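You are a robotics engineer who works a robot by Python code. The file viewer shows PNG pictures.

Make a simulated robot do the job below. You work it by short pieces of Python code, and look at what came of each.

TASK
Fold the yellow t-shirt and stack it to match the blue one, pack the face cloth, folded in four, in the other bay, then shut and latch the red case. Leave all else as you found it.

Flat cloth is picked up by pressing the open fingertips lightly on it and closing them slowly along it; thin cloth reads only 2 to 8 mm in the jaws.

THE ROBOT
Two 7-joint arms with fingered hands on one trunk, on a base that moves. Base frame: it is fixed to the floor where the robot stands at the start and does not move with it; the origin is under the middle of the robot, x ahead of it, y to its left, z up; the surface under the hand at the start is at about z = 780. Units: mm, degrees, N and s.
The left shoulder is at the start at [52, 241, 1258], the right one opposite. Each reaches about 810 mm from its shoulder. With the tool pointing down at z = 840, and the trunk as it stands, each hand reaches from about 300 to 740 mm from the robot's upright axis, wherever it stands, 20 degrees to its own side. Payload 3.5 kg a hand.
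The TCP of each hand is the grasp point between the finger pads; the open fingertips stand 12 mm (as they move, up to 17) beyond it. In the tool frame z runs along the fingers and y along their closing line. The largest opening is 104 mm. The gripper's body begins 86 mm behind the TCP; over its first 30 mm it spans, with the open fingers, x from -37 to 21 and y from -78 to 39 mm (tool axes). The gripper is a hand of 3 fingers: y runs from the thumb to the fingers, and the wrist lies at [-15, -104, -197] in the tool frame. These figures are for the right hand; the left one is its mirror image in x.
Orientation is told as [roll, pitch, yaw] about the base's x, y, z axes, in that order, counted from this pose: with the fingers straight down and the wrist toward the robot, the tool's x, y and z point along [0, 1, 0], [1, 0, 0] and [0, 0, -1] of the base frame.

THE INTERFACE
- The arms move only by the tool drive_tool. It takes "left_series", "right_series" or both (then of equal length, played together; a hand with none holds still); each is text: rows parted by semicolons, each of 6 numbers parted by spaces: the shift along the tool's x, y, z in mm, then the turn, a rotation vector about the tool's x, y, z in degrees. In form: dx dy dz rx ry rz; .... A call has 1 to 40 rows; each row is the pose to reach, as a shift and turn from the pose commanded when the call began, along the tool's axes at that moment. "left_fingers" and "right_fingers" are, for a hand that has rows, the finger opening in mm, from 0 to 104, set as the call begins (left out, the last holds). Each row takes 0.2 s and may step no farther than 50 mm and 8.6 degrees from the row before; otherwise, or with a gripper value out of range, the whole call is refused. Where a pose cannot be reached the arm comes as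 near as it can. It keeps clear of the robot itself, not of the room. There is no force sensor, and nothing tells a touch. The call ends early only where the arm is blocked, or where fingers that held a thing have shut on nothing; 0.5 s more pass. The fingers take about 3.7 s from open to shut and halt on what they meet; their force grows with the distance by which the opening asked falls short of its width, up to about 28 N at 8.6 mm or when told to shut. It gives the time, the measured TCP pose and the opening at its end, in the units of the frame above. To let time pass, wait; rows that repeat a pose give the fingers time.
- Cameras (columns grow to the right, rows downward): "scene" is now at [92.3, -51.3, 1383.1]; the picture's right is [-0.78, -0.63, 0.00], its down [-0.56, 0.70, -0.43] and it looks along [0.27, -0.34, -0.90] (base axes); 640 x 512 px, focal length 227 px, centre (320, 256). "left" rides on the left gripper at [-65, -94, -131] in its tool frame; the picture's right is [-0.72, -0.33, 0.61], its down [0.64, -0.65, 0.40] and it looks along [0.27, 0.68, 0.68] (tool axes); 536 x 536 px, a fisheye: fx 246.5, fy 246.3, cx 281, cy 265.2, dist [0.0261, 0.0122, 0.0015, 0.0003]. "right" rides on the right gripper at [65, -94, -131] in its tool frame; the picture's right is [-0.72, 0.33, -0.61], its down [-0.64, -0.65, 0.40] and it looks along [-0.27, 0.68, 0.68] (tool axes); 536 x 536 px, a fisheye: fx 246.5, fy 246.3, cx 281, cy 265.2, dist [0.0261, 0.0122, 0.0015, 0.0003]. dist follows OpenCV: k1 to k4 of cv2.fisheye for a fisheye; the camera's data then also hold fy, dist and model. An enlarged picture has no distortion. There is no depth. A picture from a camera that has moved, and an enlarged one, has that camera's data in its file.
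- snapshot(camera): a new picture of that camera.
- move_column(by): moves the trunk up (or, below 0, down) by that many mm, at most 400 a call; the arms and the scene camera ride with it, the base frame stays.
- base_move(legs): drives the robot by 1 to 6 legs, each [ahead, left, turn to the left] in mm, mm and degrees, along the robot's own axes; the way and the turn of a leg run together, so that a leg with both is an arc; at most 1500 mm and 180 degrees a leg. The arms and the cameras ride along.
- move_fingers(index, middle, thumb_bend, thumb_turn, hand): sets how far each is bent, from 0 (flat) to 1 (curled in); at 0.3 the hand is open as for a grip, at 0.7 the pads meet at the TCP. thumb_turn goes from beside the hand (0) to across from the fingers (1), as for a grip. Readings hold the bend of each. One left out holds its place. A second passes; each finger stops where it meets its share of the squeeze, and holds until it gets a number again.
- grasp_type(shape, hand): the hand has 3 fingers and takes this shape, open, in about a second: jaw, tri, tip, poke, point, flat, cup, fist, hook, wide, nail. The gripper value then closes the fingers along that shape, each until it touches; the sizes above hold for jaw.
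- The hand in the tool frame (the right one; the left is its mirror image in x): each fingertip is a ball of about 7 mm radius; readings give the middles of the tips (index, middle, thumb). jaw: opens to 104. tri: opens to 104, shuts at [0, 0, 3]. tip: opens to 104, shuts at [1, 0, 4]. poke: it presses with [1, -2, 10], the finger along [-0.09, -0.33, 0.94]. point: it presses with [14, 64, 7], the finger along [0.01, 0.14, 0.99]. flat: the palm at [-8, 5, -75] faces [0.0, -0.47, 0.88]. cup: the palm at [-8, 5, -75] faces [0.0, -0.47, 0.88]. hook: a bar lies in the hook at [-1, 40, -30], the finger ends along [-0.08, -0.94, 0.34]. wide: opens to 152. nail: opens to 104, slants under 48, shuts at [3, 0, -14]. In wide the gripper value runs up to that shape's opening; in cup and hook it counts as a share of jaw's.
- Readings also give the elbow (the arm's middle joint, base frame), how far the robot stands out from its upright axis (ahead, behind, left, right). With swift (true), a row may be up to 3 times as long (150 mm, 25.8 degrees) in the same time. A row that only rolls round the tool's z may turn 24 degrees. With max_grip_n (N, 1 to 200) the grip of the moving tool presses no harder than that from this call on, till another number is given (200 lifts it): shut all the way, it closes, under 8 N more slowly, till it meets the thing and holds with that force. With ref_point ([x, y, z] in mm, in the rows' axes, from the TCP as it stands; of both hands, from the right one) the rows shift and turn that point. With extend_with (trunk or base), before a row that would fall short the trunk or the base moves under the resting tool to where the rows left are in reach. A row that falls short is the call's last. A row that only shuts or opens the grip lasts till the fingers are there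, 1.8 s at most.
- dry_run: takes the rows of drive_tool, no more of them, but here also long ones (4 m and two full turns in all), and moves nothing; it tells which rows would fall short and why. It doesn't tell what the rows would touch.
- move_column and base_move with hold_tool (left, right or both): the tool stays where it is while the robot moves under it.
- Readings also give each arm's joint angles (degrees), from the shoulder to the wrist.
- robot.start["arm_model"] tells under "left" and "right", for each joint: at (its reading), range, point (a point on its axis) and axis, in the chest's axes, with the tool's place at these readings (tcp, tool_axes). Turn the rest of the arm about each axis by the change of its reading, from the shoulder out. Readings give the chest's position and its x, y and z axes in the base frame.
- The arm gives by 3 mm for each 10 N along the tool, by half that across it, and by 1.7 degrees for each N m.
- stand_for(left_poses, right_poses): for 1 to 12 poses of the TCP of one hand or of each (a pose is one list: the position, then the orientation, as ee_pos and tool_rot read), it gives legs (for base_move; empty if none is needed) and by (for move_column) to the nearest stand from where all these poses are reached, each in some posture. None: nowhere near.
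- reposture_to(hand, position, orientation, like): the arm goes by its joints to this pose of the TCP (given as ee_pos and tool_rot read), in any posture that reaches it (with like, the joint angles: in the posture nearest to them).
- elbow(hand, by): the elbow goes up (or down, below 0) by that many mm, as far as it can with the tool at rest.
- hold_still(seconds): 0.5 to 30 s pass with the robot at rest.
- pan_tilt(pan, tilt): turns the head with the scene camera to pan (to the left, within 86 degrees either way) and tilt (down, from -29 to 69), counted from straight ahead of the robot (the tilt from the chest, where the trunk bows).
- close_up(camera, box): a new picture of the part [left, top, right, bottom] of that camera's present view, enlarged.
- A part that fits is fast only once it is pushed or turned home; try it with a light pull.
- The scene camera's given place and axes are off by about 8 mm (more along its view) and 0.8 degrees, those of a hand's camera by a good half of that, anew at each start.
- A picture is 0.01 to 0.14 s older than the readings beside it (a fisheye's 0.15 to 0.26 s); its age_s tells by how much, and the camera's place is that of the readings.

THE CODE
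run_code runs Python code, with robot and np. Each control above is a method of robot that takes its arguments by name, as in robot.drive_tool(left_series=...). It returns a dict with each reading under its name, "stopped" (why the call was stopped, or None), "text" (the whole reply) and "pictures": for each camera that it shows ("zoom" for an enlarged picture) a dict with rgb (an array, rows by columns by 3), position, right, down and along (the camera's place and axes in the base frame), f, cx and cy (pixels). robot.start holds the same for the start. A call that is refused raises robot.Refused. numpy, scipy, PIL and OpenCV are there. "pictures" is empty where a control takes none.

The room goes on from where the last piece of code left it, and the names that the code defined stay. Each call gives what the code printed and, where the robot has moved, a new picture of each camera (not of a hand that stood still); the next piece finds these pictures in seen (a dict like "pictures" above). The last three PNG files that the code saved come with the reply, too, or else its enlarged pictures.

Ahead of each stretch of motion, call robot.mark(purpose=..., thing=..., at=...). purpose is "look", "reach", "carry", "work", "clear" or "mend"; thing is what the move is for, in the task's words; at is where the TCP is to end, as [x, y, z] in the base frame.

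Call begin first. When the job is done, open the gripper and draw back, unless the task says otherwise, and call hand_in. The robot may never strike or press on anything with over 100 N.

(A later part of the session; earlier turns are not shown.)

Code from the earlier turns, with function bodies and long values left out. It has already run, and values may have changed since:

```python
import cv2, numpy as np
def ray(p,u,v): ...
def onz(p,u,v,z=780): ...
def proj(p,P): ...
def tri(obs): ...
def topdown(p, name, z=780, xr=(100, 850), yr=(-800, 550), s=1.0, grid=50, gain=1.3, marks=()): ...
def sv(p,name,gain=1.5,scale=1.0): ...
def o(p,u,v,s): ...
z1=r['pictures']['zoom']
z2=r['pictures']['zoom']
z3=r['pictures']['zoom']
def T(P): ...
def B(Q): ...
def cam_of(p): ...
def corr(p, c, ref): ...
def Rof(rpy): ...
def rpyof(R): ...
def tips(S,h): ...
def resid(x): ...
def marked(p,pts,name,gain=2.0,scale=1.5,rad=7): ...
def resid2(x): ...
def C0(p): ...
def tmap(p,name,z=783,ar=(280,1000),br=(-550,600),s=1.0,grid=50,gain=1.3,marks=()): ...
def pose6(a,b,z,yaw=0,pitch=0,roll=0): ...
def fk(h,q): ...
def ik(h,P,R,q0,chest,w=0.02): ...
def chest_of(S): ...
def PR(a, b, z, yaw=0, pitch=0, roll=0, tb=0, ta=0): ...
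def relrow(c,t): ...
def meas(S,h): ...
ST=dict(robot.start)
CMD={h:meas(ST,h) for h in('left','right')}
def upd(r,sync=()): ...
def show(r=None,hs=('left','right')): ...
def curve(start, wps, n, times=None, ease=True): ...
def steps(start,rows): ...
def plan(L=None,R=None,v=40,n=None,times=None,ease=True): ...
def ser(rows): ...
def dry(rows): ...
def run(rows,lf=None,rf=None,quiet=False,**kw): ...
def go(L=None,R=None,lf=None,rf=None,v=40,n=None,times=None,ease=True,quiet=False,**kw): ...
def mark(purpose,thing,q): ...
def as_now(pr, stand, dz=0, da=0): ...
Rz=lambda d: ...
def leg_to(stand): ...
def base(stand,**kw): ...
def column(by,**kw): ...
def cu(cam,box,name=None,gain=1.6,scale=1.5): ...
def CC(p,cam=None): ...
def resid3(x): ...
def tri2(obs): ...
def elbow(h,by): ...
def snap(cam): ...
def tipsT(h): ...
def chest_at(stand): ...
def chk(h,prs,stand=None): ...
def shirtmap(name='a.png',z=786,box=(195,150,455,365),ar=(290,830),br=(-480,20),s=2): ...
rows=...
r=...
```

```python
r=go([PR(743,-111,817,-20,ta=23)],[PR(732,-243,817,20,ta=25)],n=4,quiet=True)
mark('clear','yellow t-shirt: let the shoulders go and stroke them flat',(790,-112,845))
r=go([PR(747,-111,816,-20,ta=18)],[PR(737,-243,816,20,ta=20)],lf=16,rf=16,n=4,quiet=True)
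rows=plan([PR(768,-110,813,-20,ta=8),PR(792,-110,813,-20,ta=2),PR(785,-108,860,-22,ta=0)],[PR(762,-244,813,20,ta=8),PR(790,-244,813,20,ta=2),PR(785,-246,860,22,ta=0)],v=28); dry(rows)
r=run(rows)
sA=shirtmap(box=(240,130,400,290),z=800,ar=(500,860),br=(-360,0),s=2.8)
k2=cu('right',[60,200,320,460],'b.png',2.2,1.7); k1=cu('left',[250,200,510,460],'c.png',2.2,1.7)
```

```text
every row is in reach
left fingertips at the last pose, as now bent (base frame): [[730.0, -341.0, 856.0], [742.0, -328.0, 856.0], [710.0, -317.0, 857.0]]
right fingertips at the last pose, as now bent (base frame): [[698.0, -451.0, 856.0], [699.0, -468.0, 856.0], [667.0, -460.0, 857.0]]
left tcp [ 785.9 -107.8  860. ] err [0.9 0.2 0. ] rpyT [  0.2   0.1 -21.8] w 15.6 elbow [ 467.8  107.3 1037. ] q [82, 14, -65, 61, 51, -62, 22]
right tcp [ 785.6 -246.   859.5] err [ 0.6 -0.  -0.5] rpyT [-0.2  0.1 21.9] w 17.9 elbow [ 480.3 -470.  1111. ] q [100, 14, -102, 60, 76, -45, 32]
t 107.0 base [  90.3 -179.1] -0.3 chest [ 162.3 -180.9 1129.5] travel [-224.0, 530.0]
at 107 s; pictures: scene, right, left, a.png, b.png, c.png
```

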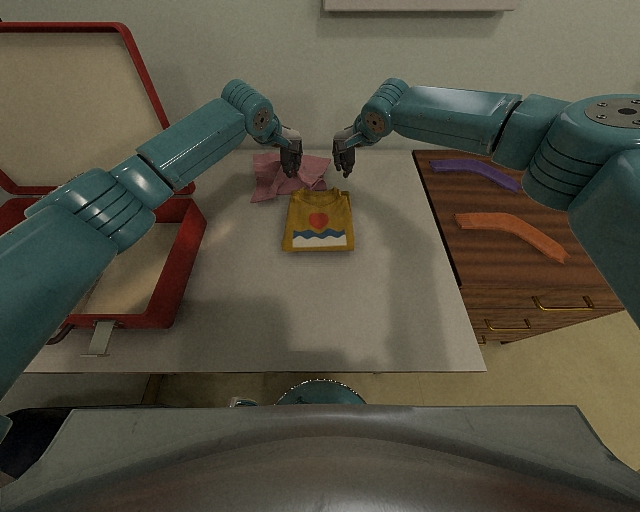

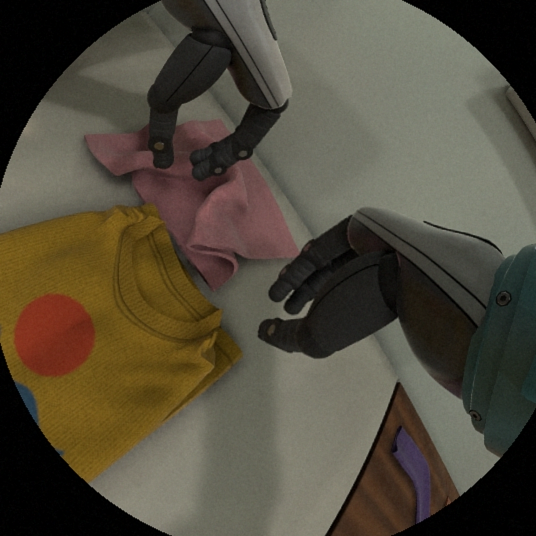

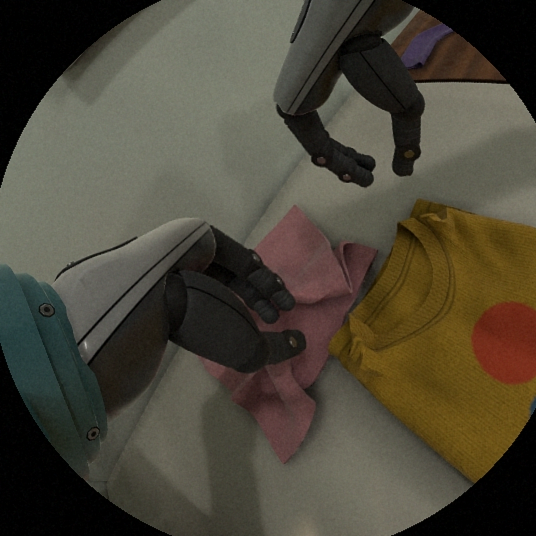

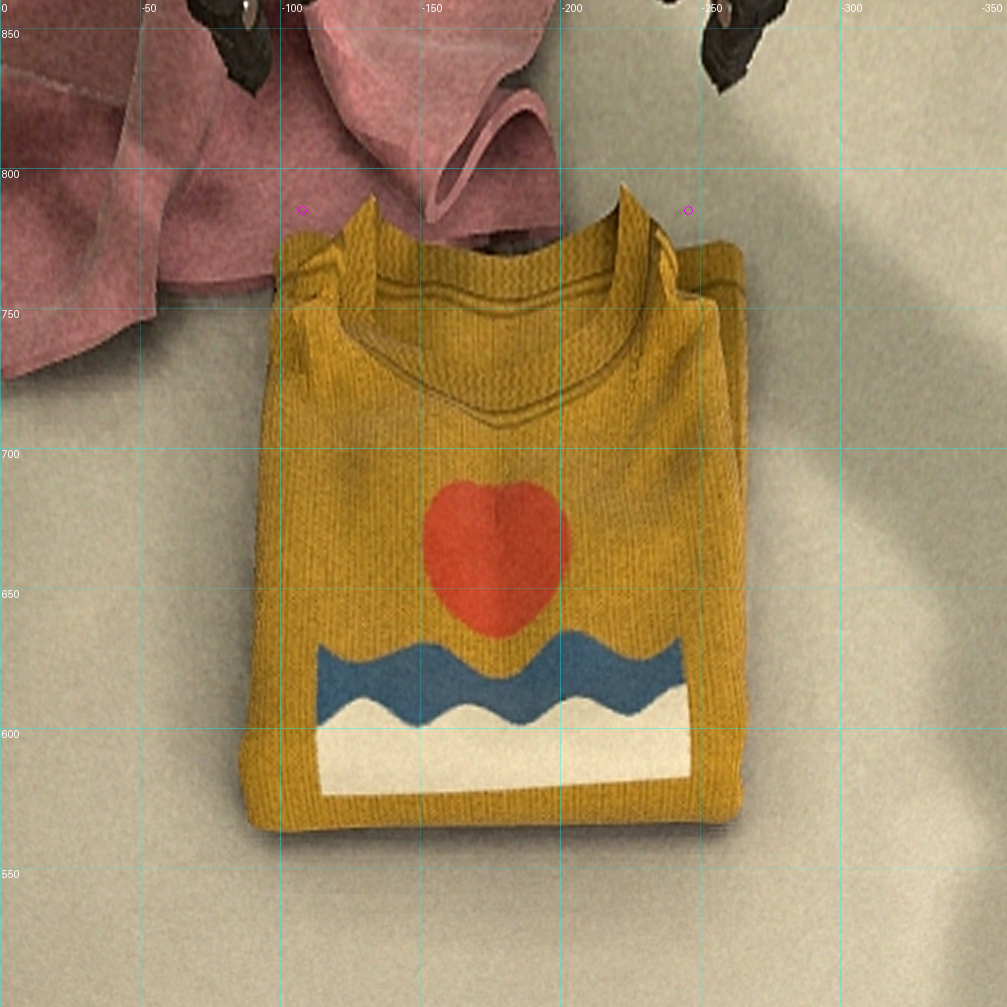

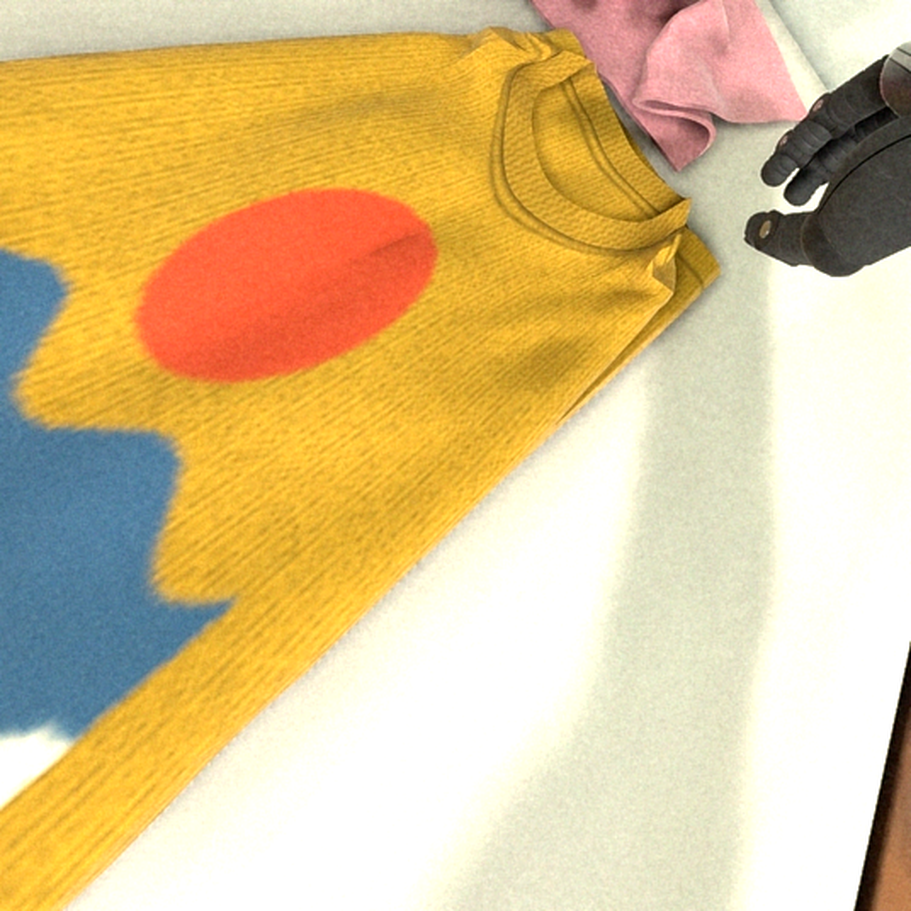

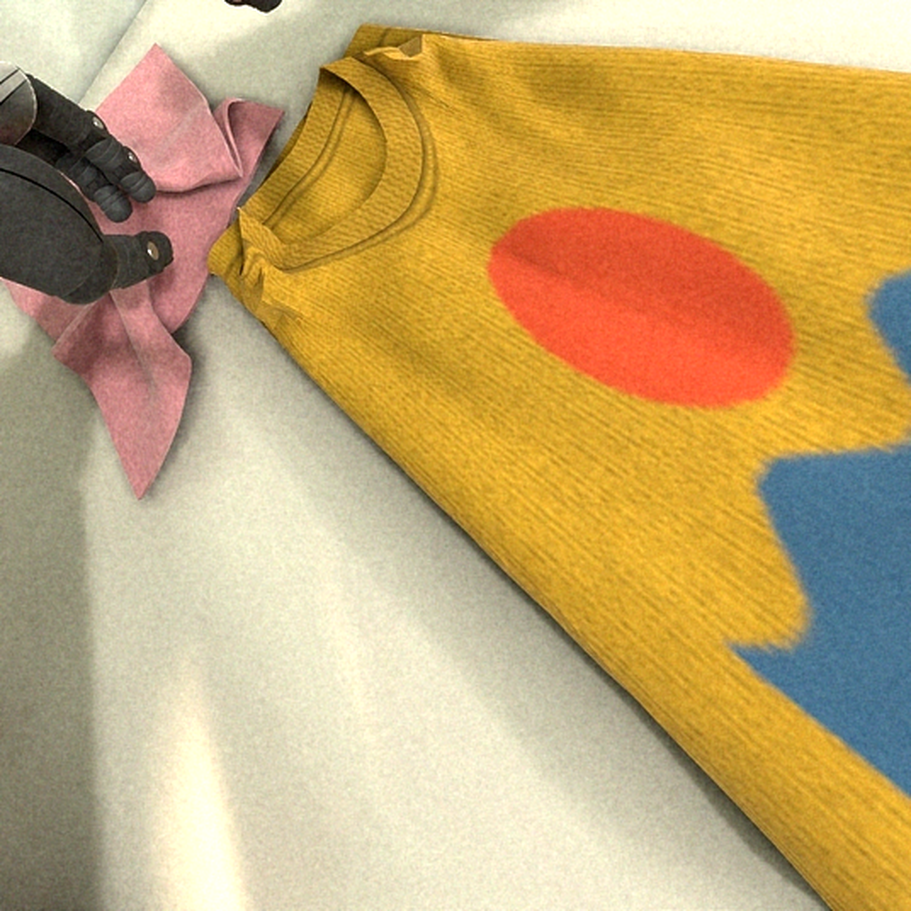

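```python
print('print R corner',tri2([o(k2,235,601,1.7),o(sA,*(proj(CC(sA),B([632,-243,800]))),1)]))
print('print L corner',tri2([o(k1,722,641,1.7),o(sA,*(proj(CC(sA),B([630,-113.5,800]))),1)]))
print('tipR',tri2([o(k2,690,199,1.7),o(k1,321,67,1.7),o(sA,*(proj(CC(sA),B([795,-222.5,800]))),1)]))
print('tipL',tri2([o(k2,592,62,1.7),o(k1,238,208,1.7),o(sA,*(proj(CC(sA),B([790,-133.5,800]))),1)]))
def chest_at(stand,dz=0,da=0):
    x,y,hd=ST['robot x, y, heading']; cp,cR=chest_of(ST); Rr=Rz(stand[2]-16.5-hd)
    f=Rz(stand[2]-16.5)@np.array([1,0,0])
    return Rr@(cp-[x,y,0])+B([stand[0],stand[1],0])+[0,0,dz]+da*f,Rr@cR
def chk(h,prs,stand=None,dz=0,da=0,q=None):
    ch=chest_at(stand,dz,da) if stand else chest_of(ST); q=ST[h+'_joint angles'] if q is None else q
    for pr in prs:
        q,e,pts=ik(h,pr[0],pr[1],q,ch); print('  ',h,'err %.1f'%e,'q',q.round().astype(int).tolist(),'elbow',T(pts[3]),'wrist',T(pts[5]),'cam',T(pr[0]+pr[1]@np.array([-65 if h=='left' else 65,-94,-131])))
    return q
Lp=[PR(640,507,1100,5,ta=-25),PR(645,507,1030,5,ta=-25),PR(540,507,930,5,ta=-20),PR(440,507,835,5,ta=0),PR(420,507,832,5,ta=22)]
Rp=[PR(640,382,1100,42,ta=-25),PR(645,382,1030,42,ta=-25),PR(540,382,930,42,ta=-20),PR(440,382,835,42,ta=0),PR(420,382,832,42,ta=22)]
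for stand in [(80,15,26)]:
    chk('left',Lp,stand,110,-33); chk('right',Rp,stand,110,-33)
    L=[PR(680,-115,900,-5),PR(640,-115,990,5,ta=-25)]+[as_now(p,stand,-110,-33) for p in Lp]; R=[PR(680,-240,900,35),PR(640,-240,990,42,ta=-25)]+[as_now(p,stand,-110,-33) for p in Rp]
    print(robot.dry_run(**ser({'left':L,'right':R}))['text'].split('left fingertips')[0])
```

```text
print R corner (array([ 624.4, -242.6,  809.7]), array([0.9, 0.9]))
print L corner (array([ 621.1, -116.2,  811.2]), array([1.1, 1.1]))
tipR (array([ 774.5, -222.2,  817.9]), array([1.4, 0.8, 1.5]))
tipL (array([ 770. , -136.4,  817.5]), array([1. , 1.5, 1.2]))
   left err 0.0 q [82, 33, -54, 71, 58, -46, 11] elbow [ 190.9  499.5 1162.6] wrist [ 461.1  513.  1234.3] cam [ 504.9  434.1 1181.5]
   left err 0.0 q [75, 32, -55, 68, 56, -38, 9] elbow [ 189.   489.9 1132.8] wrist [ 466.1  513.  1164.3] cam [ 509.9  434.1 1111.5]
   left err 0.0 q [58, 46, -54, 87, 48, -34, 18] elbow [  93.9  513.8 1092.3] wrist [ 373.5  513.  1079.4] cam [ 412.5  434.1 1023. ]
   left err 0.0 q [53, 52, -59, 90, 52, -44, 17] elbow [  61.2  519.7 1091.6] wrist [ 334.7  513.  1032.3] cam [352.  434.1 966. ]
   left err 0.0 q [63, 43, -64, 79, 60, -69, 10] elbow [ 120.   509.5 1099.3] wrist [ 396.2  513.  1054.4] cam [387.5 434.1 986.4]
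   right err 0.0 q [112, -11, -107, 55, 52, -60, 61] elbow [ 460.9   25.1 1282.5] wrist [ 495.5  300.9 1250.2] cam [ 481.9  367.4 1170.8]
   right err 0.0 q [105, -12, -111, 52, 46, -56, 67] elbow [ 460.1   31.2 1243.2] wrist [ 500.4  301.  1180.2] cam [ 486.9  367.4 1100.8]
   right err 0.0 q [96, -16, -115, 62, 38, -64, 84] elbow [ 443.8   44.3 1198.5] wrist [ 409.1  301.  1092.2] cam [ 388.7  367.4 1014.3]
   right err 0.0 q [84, -19, -113, 58, 44, -57, 85] elbow [ 420.4   48.3 1142.9] wrist [ 372.5  301.  1032.2] cam [326.7 367.4 966. ]
   right err 0.0 q [79, -15, -100, 50, 65, -51, 63] elbow [ 427.2   34.2 1125. ] wrist [ 431.3  300.9 1040.1] cam [364.  367.4 995.9]
every row is in reach
at 107 s; pictures: scene
```

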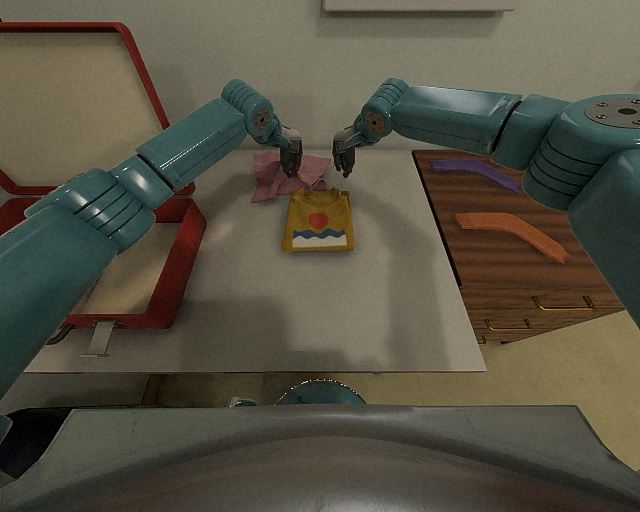

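```python
print('skirting foot',[T(onz(CC(z2),u/1.5,v/1.5,0)) for u,v in[(125,548),(200,543),(262,537)]],[T(onz(CC(z3),u/1.5,v/1.5,0)) for u,v in[(762,135),(797,220)]])
print('wheel',T(onz(CC(z2),145/1.5,668/1.5,25)),T(onz(CC(z1),354/1.5,690/1.5,25)),ST['stands out'])
mark('reach','folded yellow t-shirt, at its fold',(578,-114,797))
rows=plan([PR(680,-110,865,-10,ta=-6),PR(572,-114,835,5,ta=-15)],[PR(680,-246,865,32,ta=-6),PR(572,-240,835,42,ta=-15)],v=45); dry(rows)
r=run(rows,lf=30,rf=30)
print(tipsT('left'),tipsT('right'))
mk=list(tipsT('left'))+list(tipsT('right'))
tmap(snap('left'),'a.png',z=795,ar=(520,700),br=(-300,-60),s=4,grid=20,gain=2,marks=mk)
tmap(snap('right'),'b.png',z=795,ar=(520,700),br=(-300,-60),s=4,grid=20,gain=2,marks=mk)
```

```text
skirting foot [array([247.3, 586.9,   0. ]), array([343.5, 582.9,   0. ]), array([442.7, 584.2,   0. ])] [array([543.2, 590.7,   0. ]), array([422.1, 589.6,   0. ])]
wheel [167.7 301.9  25. ] [-214.4  374.4   25. ] [750.0, 240.0, 370.0, 360.0]
every row is in reach
left fingertips at the last pose, as now bent (base frame): [[530.0, -281.0, 835.0], [534.0, -264.0, 835.0], [502.0, -269.0, 828.0]]
right fingertips at the last pose, as now bent (base frame): [[492.0, -381.0, 833.0], [499.0, -396.0, 836.0], [467.0, -400.0, 829.0]]
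left tcp [ 572.8 -114.1  834.8] err [ 0.8 -0.1 -0.2] rpyT [ -1.3 -15.1   5.5] w 28.6 elbow [401.4 165.8 945. ] q [61, 26, -78, 125, 2, -103, 84]
right tcp [ 573.  -239.8  835.5] err [1.  0.2 0.5] rpyT [-10.2 -11.4  43. ] w 31.1 elbow [ 432.6 -587.3 1093. ] q [96, 38, -110, 126, 21, -56, 69]
t 108.9 base [  90.3 -179.1] -0.3 chest [ 162.3 -181.  1129.5] travel [-224.0, 530.0]
[[ 594.7 -118.5  837.9]
 [ 594.2 -100.9  836.6]
 [ 552.3 -116.8  826.4]] [[ 585.4 -220.6  834.5]
 [ 596.5 -233.4  837.8]
 [ 557.3 -255.8  828.1]]
at 109 s; pictures: scene, right, left, a.png, b.png
```

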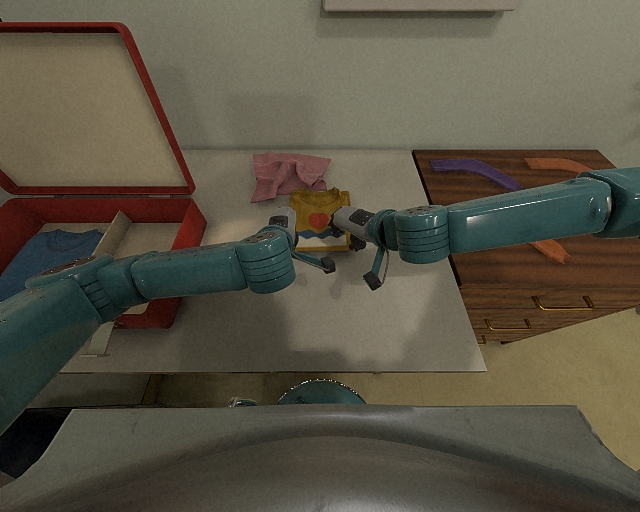

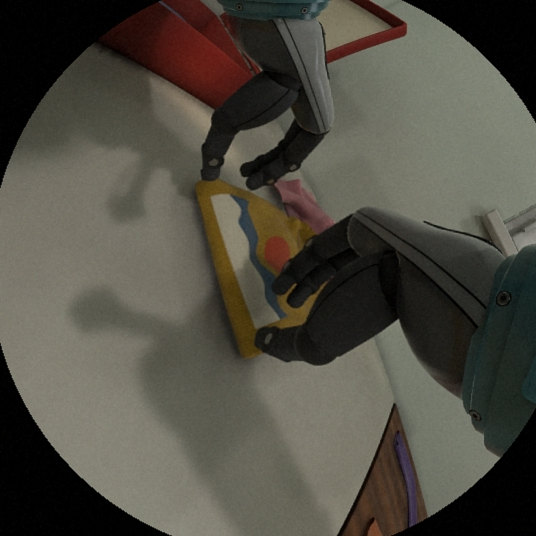

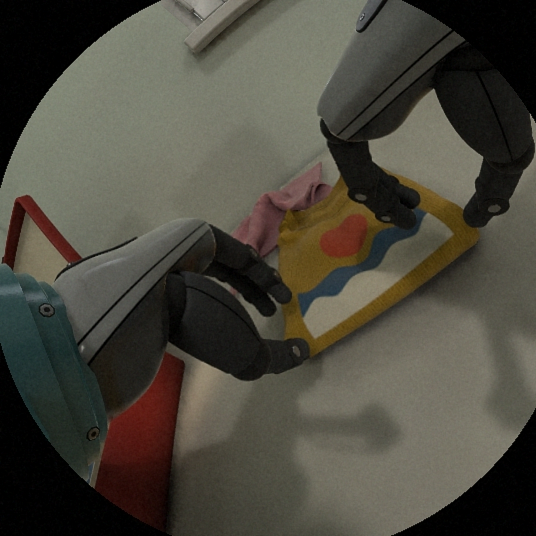

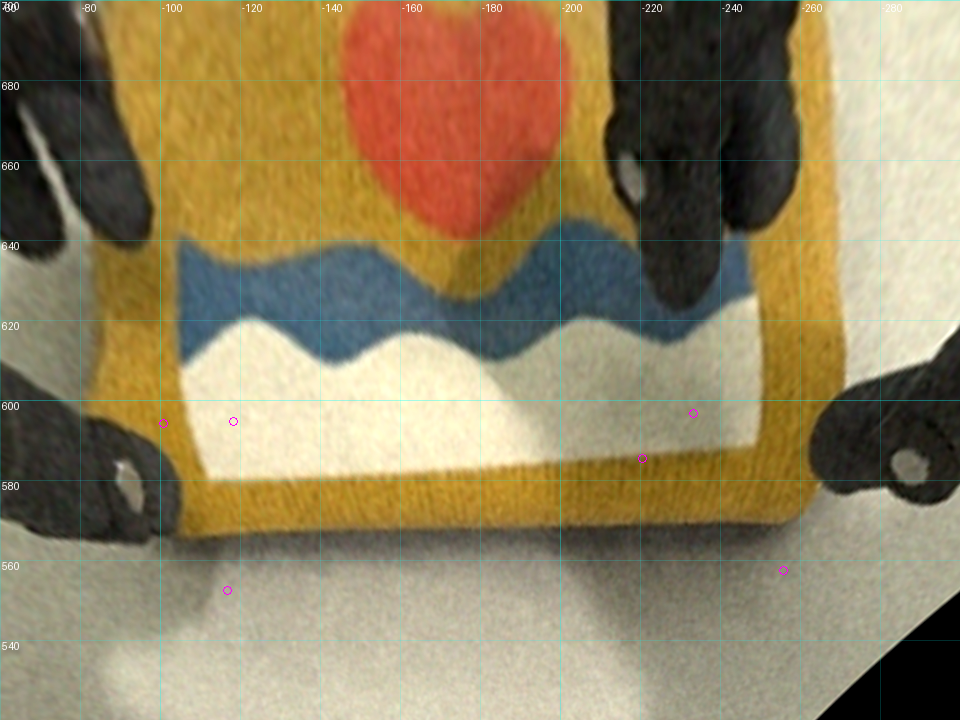

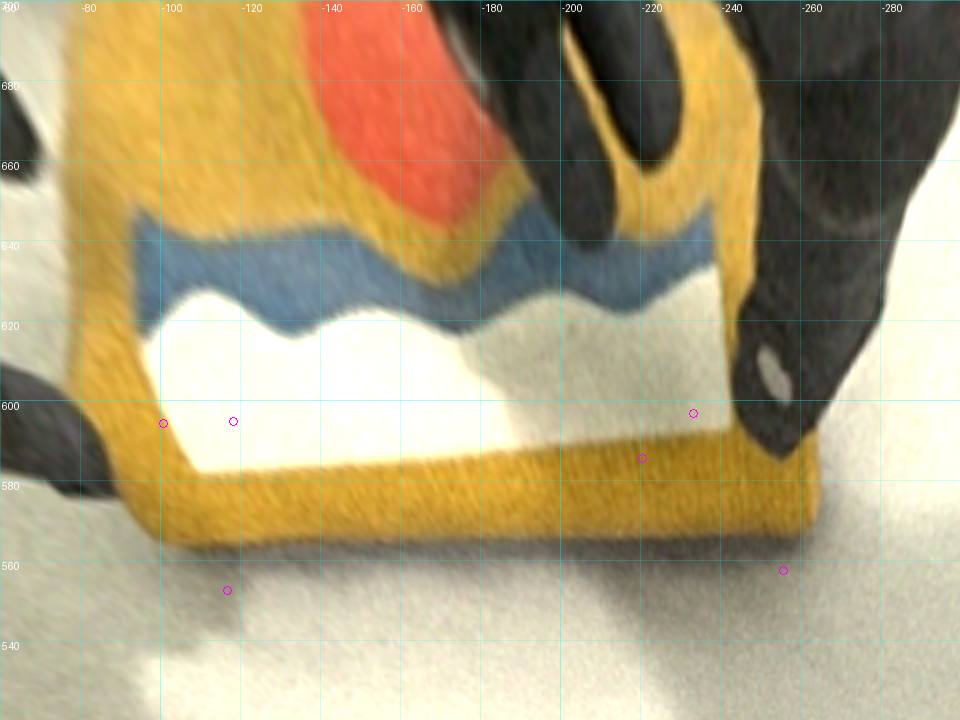

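```python
r=go([PR(576,-115,815,5,ta=-15),PR(578,-115,797.5,5,ta=-15)],[PR(577,-238,815,42,ta=-15),PR(580,-237,797.5,42,ta=-15)],lf=30,rf=38,n=5)
print(tipsT('left'),tipsT('right'))
k1=cu('left',[225,145,505,425],'c.png',2.2,1.5)
mark('work','folded yellow t-shirt: pinch it at the fold',(590,-115,795))
r=go([PR(590,-115,795,5,ta=-15)],[PR(592,-234,795,42,ta=-15)],lf=0,rf=0,n=7,ease=False)
print(ST['left_fingertips'],ST['right_fingertips'])
k1=cu('left',[225,145,505,425],'a.png',2.2,1.7); k2=cu('right',[130,140,370,380],'b.png',2.0,1.7)
```

```text
left tcp [ 578.7 -115.3  798.2] err [ 0.7 -0.3  0.7] rpyT [ -1.2 -15.1   5.3] w 28.7 elbow [392.9 166.4 937. ] q [58, 26, -81, 120, -1, -97, 86]
right tcp [ 580.2 -237.   797.8] err [0.2 0.  0.3] rpyT [-10.2 -11.2  43.1] w 38.4 elbow [ 433.2 -578.8 1067. ] q [90, 36, -110, 120, 16, -53, 69]
t 110.2 base [  90.3 -179.1] -0.3 chest [ 161.7 -180.9 1129.9] travel [-224.0, 530.0]
[[ 600.6 -119.7  801.3]
 [ 600.2 -102.1  800. ]
 [ 558.2 -117.9  789.8]] [[ 596.3 -215.   798. ]
 [ 606.7 -228.4  800.1]
 [ 561.9 -254.3  791.3]]
left tcp [ 589.9 -115.9  797.9] err [-0.1 -0.9  2.9] rpyT [ -1.4 -15.2   5.3] w 0.0 elbow [395.4 165.1 938. ] q [59, 26, -80, 118, -1, -95, 85]
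right tcp [ 592.  -232.1  797.7] err [0.  1.9 2.7] rpyT [-10.1 -11.6  43.2] w 0.0 elbow [ 435.9 -573.8 1067. ] q [90, 35, -110, 118, 17, -52, 68]
t 112.1 base [  90.3 -179. ] -0.3 chest [ 161.1 -180.8 1129.9] travel [-224.0, 530.0]
[[-6.4, 4.9, 4.6], [8.9, 6.2, 3.9], [0.1, -11.8, 2.9]] [[7.6, 9.3, 4.6], [-12.0, 3.9, 6.1], [-0.3, -13.8, 3.9]]
at 112 s; pictures: scene, right, left, c.png, a.png, b.png
```

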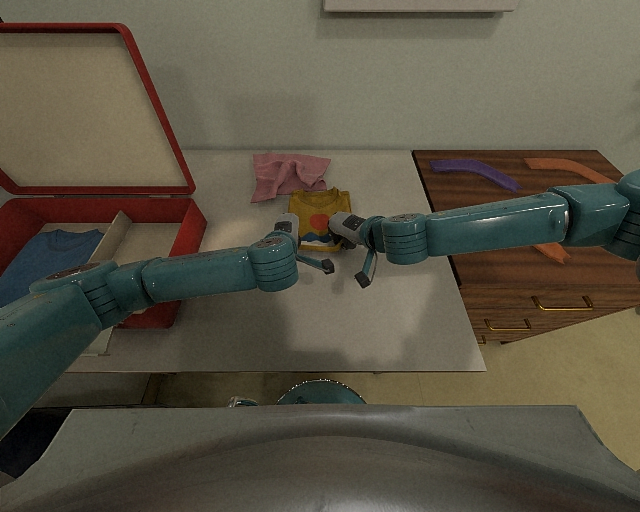

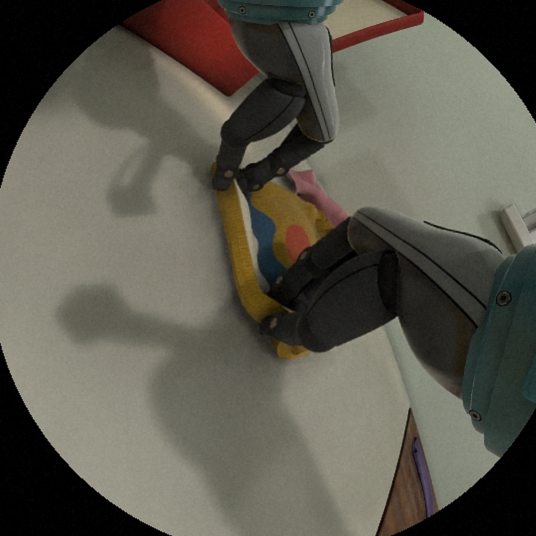

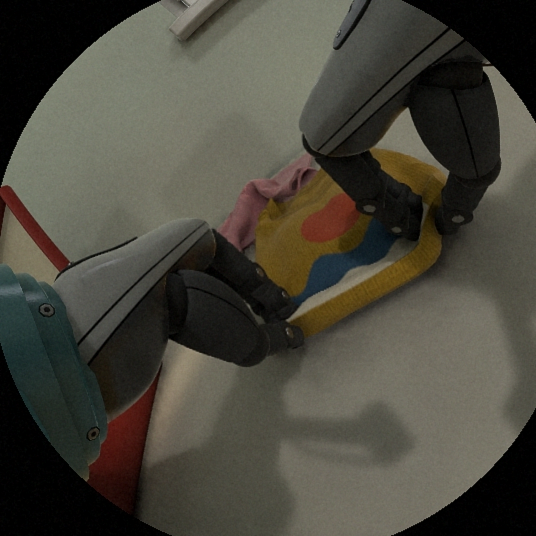

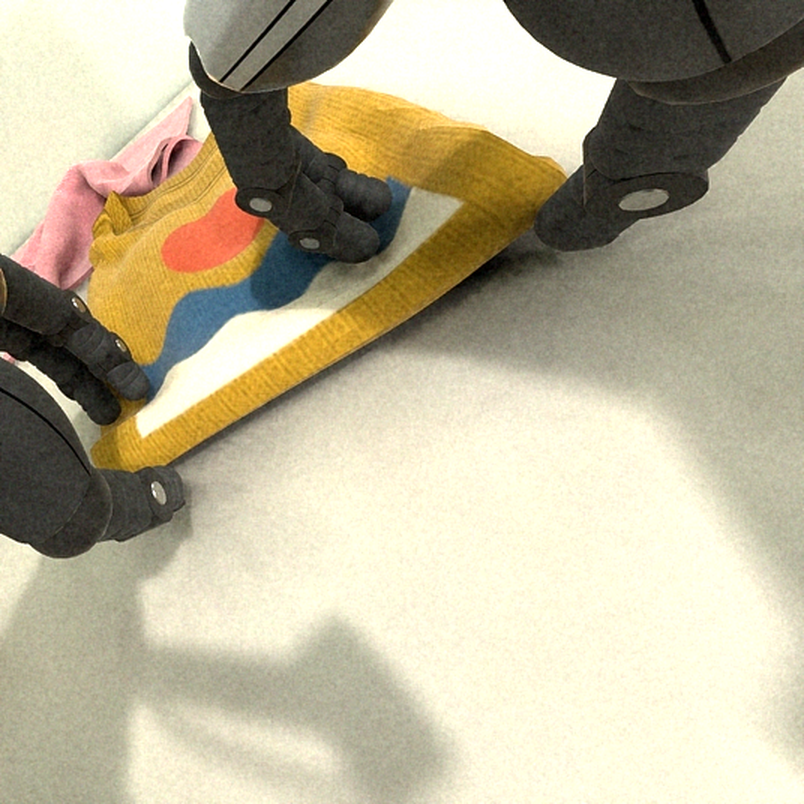

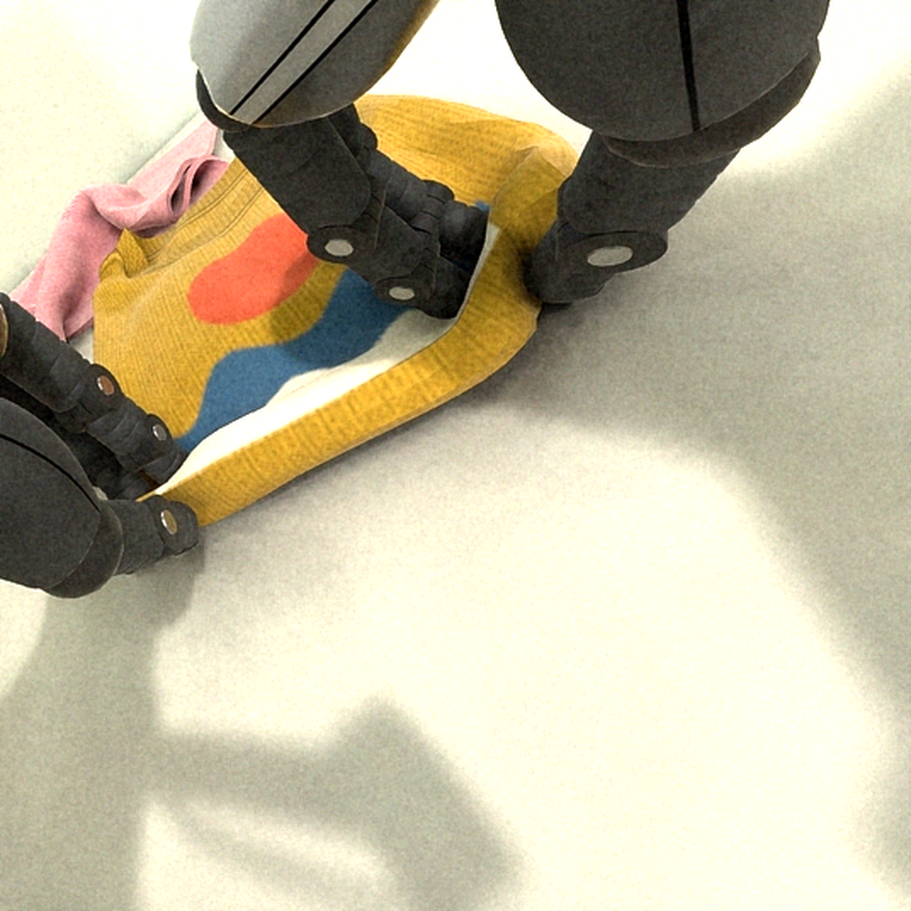

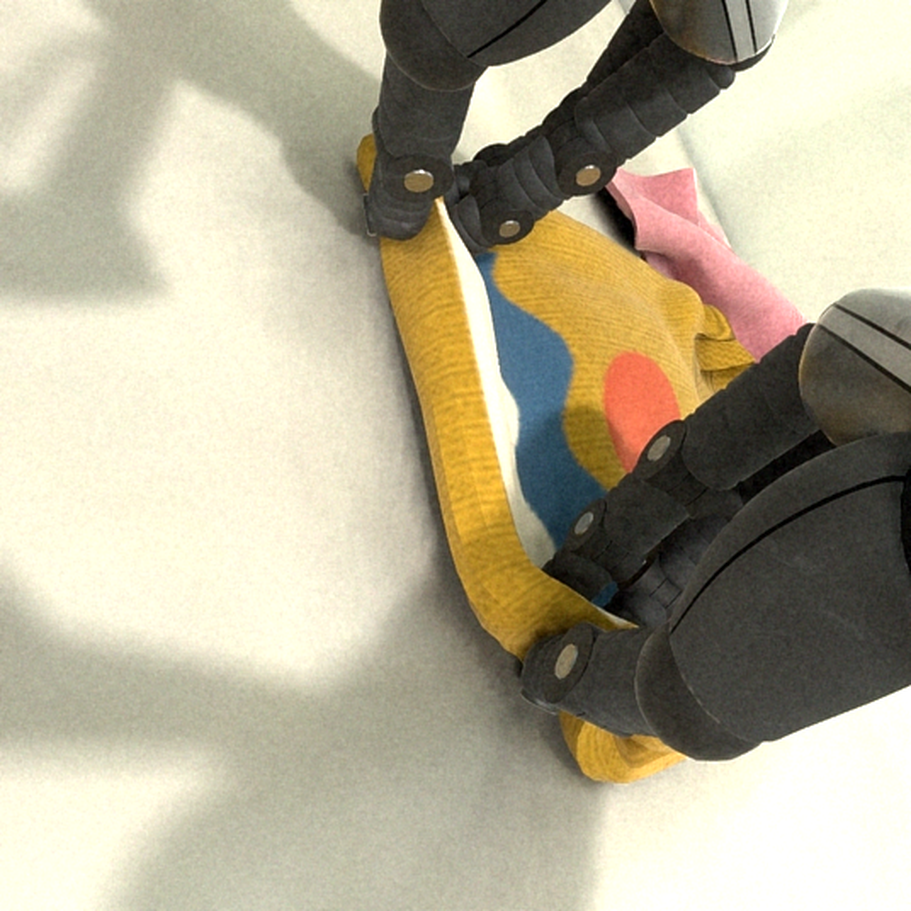

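```python
mark('carry','folded yellow t-shirt onto the blue one',(440,508,835))
rows=plan([PR(600,-115,850,5,ta=-18),PR(645,-115,935,5,ta=-23),PR(665,-115,1005,5,ta=-26)],[PR(602,-234,850,42,ta=-18),PR(647,-234,935,42,ta=-23),PR(667,-234,1005,42,ta=-26)],v=35); dry(rows)
r=run(rows)
sA=cu('scene',[240,90,400,250],'a.png',1.8,1.5); print(ST['left_fingertips'],ST['right_fingertips'])
```

```text
every row is in reach
left fingertips at the last pose, as now bent (base frame): [[610.0, -307.0, 1003.0], [614.0, -293.0, 1004.0], [596.0, -298.0, 997.0]]
right fingertips at the last pose, as now bent (base frame): [[577.0, -405.0, 1001.0], [583.0, -421.0, 1005.0], [565.0, -420.0, 998.0]]
left tcp [ 665.3 -115.7 1005.4] err [ 0.3 -0.7  0.4] rpyT [ -2.5 -25.6   5.6] w 0.0 elbow [ 456.5  148.8 1032. ] q [80, 22, -65, 118, 14, -103, 73]
right tcp [ 667.6 -233.7 1005.1] err [0.6 0.3 0.1] rpyT [-17.9 -18.8  45.2] w 0.0 elbow [ 432.9 -577.8 1190. ] q [117, 36, -103, 116, 44, -51, 54]
t 114.7 base [  90.3 -179. ] -0.3 chest [ 162.2 -180.9 1129.3] travel [-224.0, 530.0]
[[-5.9, 5.6, 5.5], [8.3, 5.7, 4.3], [0.5, -12.2, 3.4]] [[6.9, 6.3, 3.9], [-10.7, 5.5, 4.8], [-0.2, -12.3, 3.6]]
at 115 s; pictures: scene, right, left, a.png
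```

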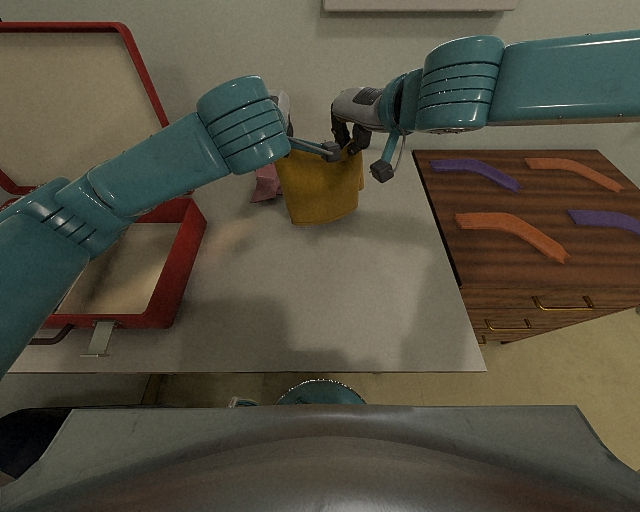

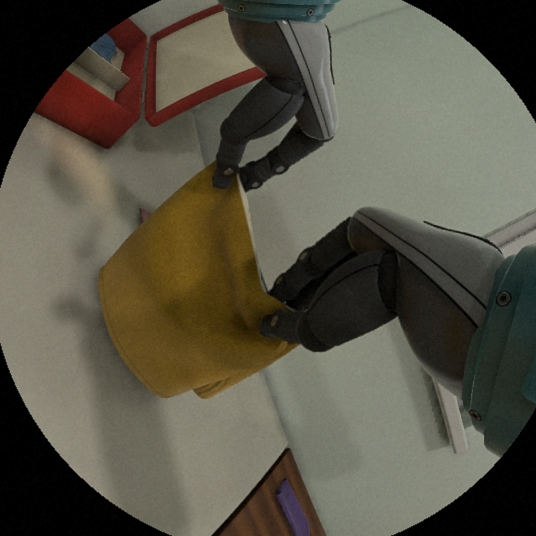

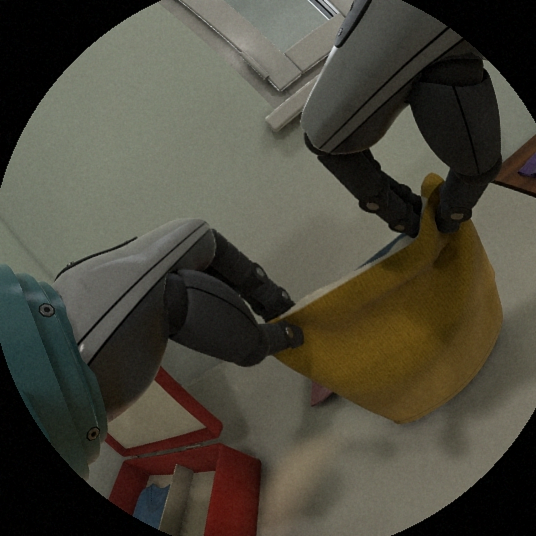

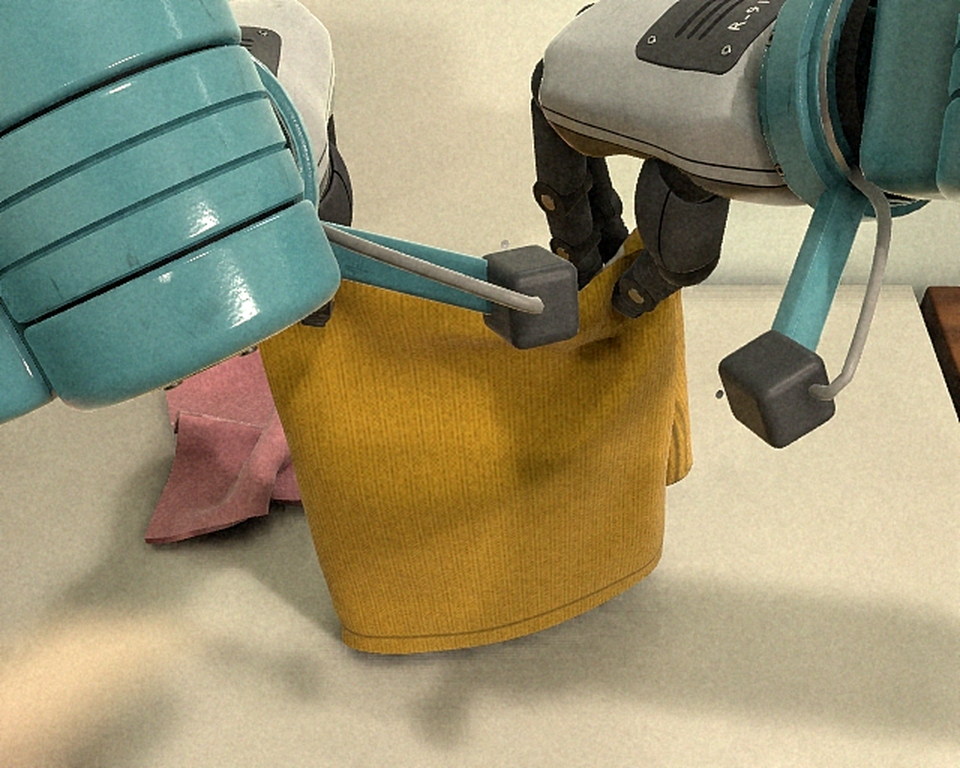

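```python
pl=snap('left'); pr_=snap('right')
X,res=tri([(CC(sA),345/1.5,642/1.5),(pl,398,422),(pr_,100,274)]); print('hem left',T(X),res)
X,res=tri([(CC(sA),660/1.5,560/1.5),(pr_,166,397)]); print('hem right',T(X),res)
X,res=tri([(CC(sA),690/1.5,475/1.5),(pr_,208,398)]); print('top half right',T(X),res)
column(115)
print(ST['stands out'],leg_to((75,5,26)))
```

```text
hem left [ 673.  -104.8  767.5] [3.3 1.  3.1]
hem right [ 729.8 -287.9  781. ] [1.1 1.1]
top half right [ 825.1 -317.5  763.7] [3.3 3.3]
left tcp [ 666.  -115.5 1118.2] err [0. 0. 0.] rpyT [ -2.5 -26.    5.6] w 0.0 elbow [ 389.5   75.8 1062. ] q [55, 7, -41, 111, -6, -98, 45]
right tcp [ 668.7 -234.1 1118.7] err [0. 0. 0.] rpyT [-18.2 -19.1  45.2] w 0.0 elbow [ 409.8 -559.6 1185. ] q [81, 32, -67, 107, 42, -64, 26]
t 118.3 base [  90.4 -179.1] -0.3 chest [ 127.3 -180.9 1244.8] travel [-339.0, 415.0]
chest axes [[0.9536, -0.2843, -0.0989], [0.2857, 0.9583, 0.0], [0.0948, -0.0283, 0.9951]]
[610.0, 240.0, 320.0, 450.0] [26.2, 184.5, 26.3]
at 118 s; pictures: scene, right, left
```

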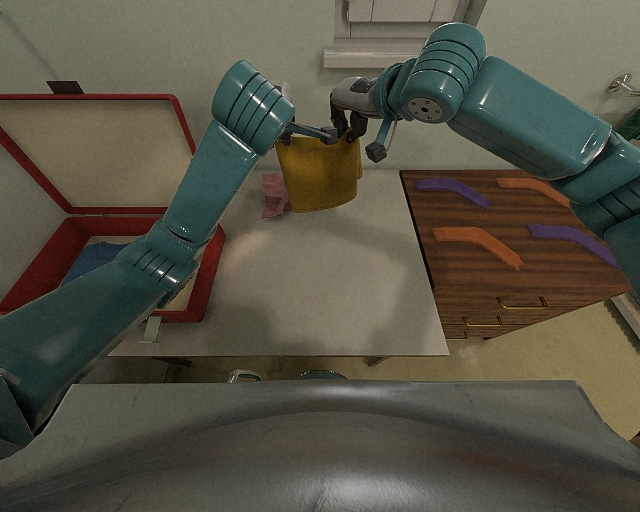

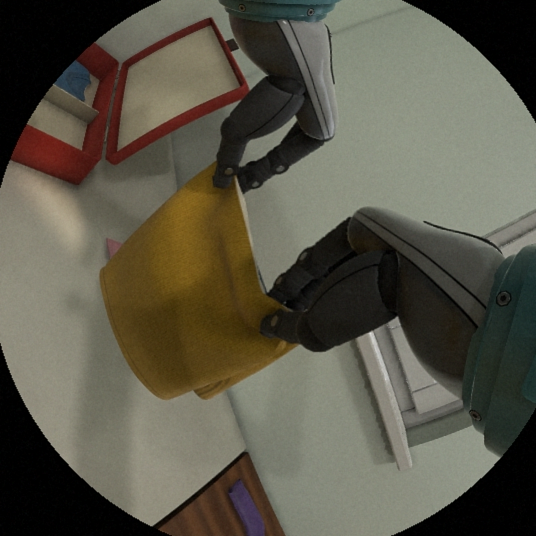

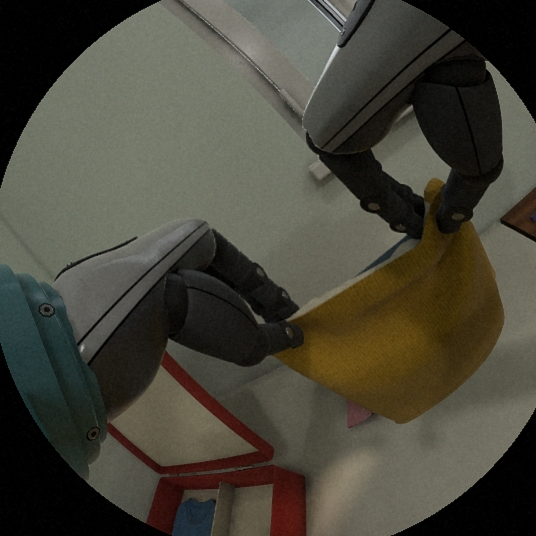

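```python
rows=plan([PR(622,-35,1118,0,ta=-26)],[PR(614,-154,1118,37,ta=-26)],v=35); dry(rows)
r=run(rows)
if not r['stopped']: r=base((78,2,26))
print(ST['stands out'])
chk('left',[PR(620,508,1110,5,ta=-26),PR(540,508,930,5,ta=-20),PR(440,508,835,5,ta=-5)])
```

```text
every row is in reach
left fingertips at the last pose, as now bent (base frame): [[591.0, -217.0, 1117.0], [595.0, -204.0, 1119.0], [578.0, -207.0, 1112.0]]
right fingertips at the last pose, as now bent (base frame): [[548.0, -313.0, 1116.0], [553.0, -330.0, 1119.0], [535.0, -326.0, 1112.0]]
left tcp [ 621.   -35.  1119.4] err [-1.   0.   1.4] rpyT [  0.2 -26.1  -0.2] w 0.0 elbow [ 360.8  162.2 1054. ] q [50, 23, -35, 129, 7, -100, 41]
right tcp [ 612.6 -153.6 1119.4] err [-1.4  0.4  1.4] rpyT [-16.1 -20.4  39.9] w 0.0 elbow [ 432.9 -493.4 1176. ] q [81, 19, -70, 113, 30, -80, 43]
t 120.4 base [  90.3 -179.1] -0.3 chest [ 126.7 -181.1 1244.2] travel [-339.0, 415.0]
left tcp [ 494.2  361.3 1119.6] err [0. 0. 0.] rpyT [ -0.  -25.9  25.7] w 0.0 elbow [ 174.2  426.  1054. ] q [50, 23, -34, 128, 7, -100, 41]
right tcp [ 537.8  250.7 1119.3] err [0. 0. 0.] rpyT [-16.1 -20.4  65.6] w 0.0 elbow [ 523.6 -133.8 1176. ] q [81, 19, -70, 113, 30, -80, 43]
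t 122.4 base [82.2  1.6] 25.7 chest [ 111.6   15.5 1244.1] travel [-338.0, 416.0]
[560.0, 240.0, 420.0, 370.0]
   left err 0.0 q [62, 23, -19, 75, 44, -61, -6] elbow [ 203.3  445.5 1106.2] wrist [ 438.9  514.  1241.2] cam [ 483.5  435.1 1189.2]
   left err 0.0 q [36, 29, -17, 84, 45, -50, -10] elbow [ 110.8  434.4 1024.8] wrist [ 373.6  514.  1079.4] cam [ 412.5  435.1 1023. ]
   left err 0.0 q [24, 35, -18, 88, 45, -55, -9] elbow [  48.7  437.7 1012.6] wrist [ 317.9  514.  1022.4] cam [340.9 435.1 957.8]
at 122 s; pictures: scene, right, left
```

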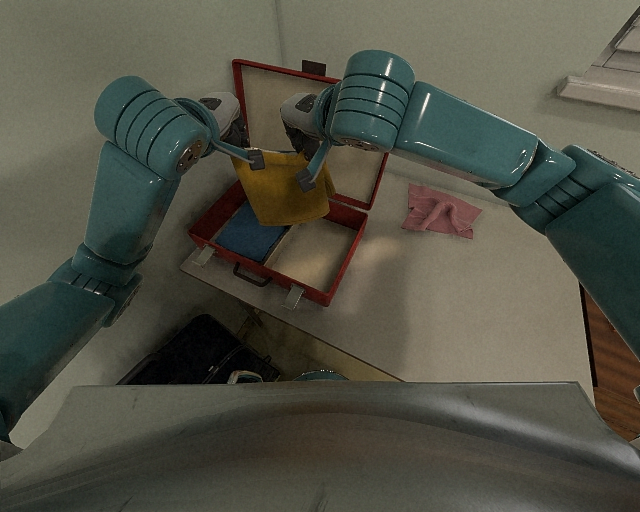

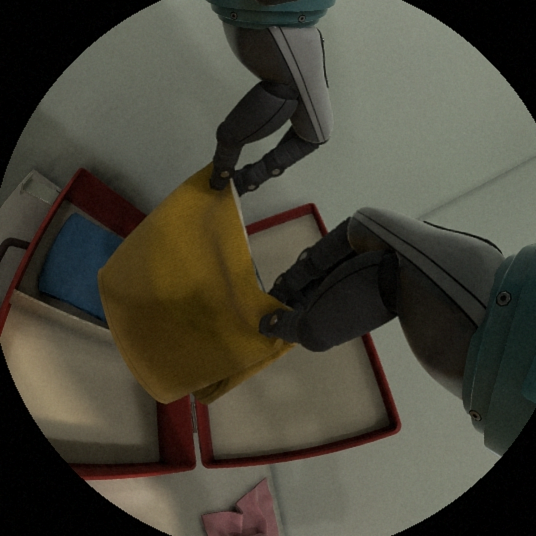

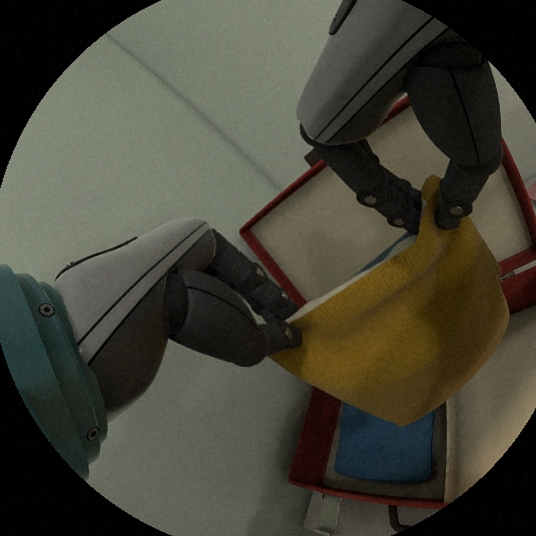

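```python
m1=cu('left',[275,365,465,535]); m2=cu('scene',[180,140,380,300],'c.png',2,1.6); m3=cu('right',[85,250,315,480],'b.png',2,1.7)
tmap(CC(m1),'a.png',z=803,ar=(340,620),br=(280,600),s=3,grid=20,gain=2.2)
```

```text
at 124 s; pictures: c.png, b.png, a.png
```

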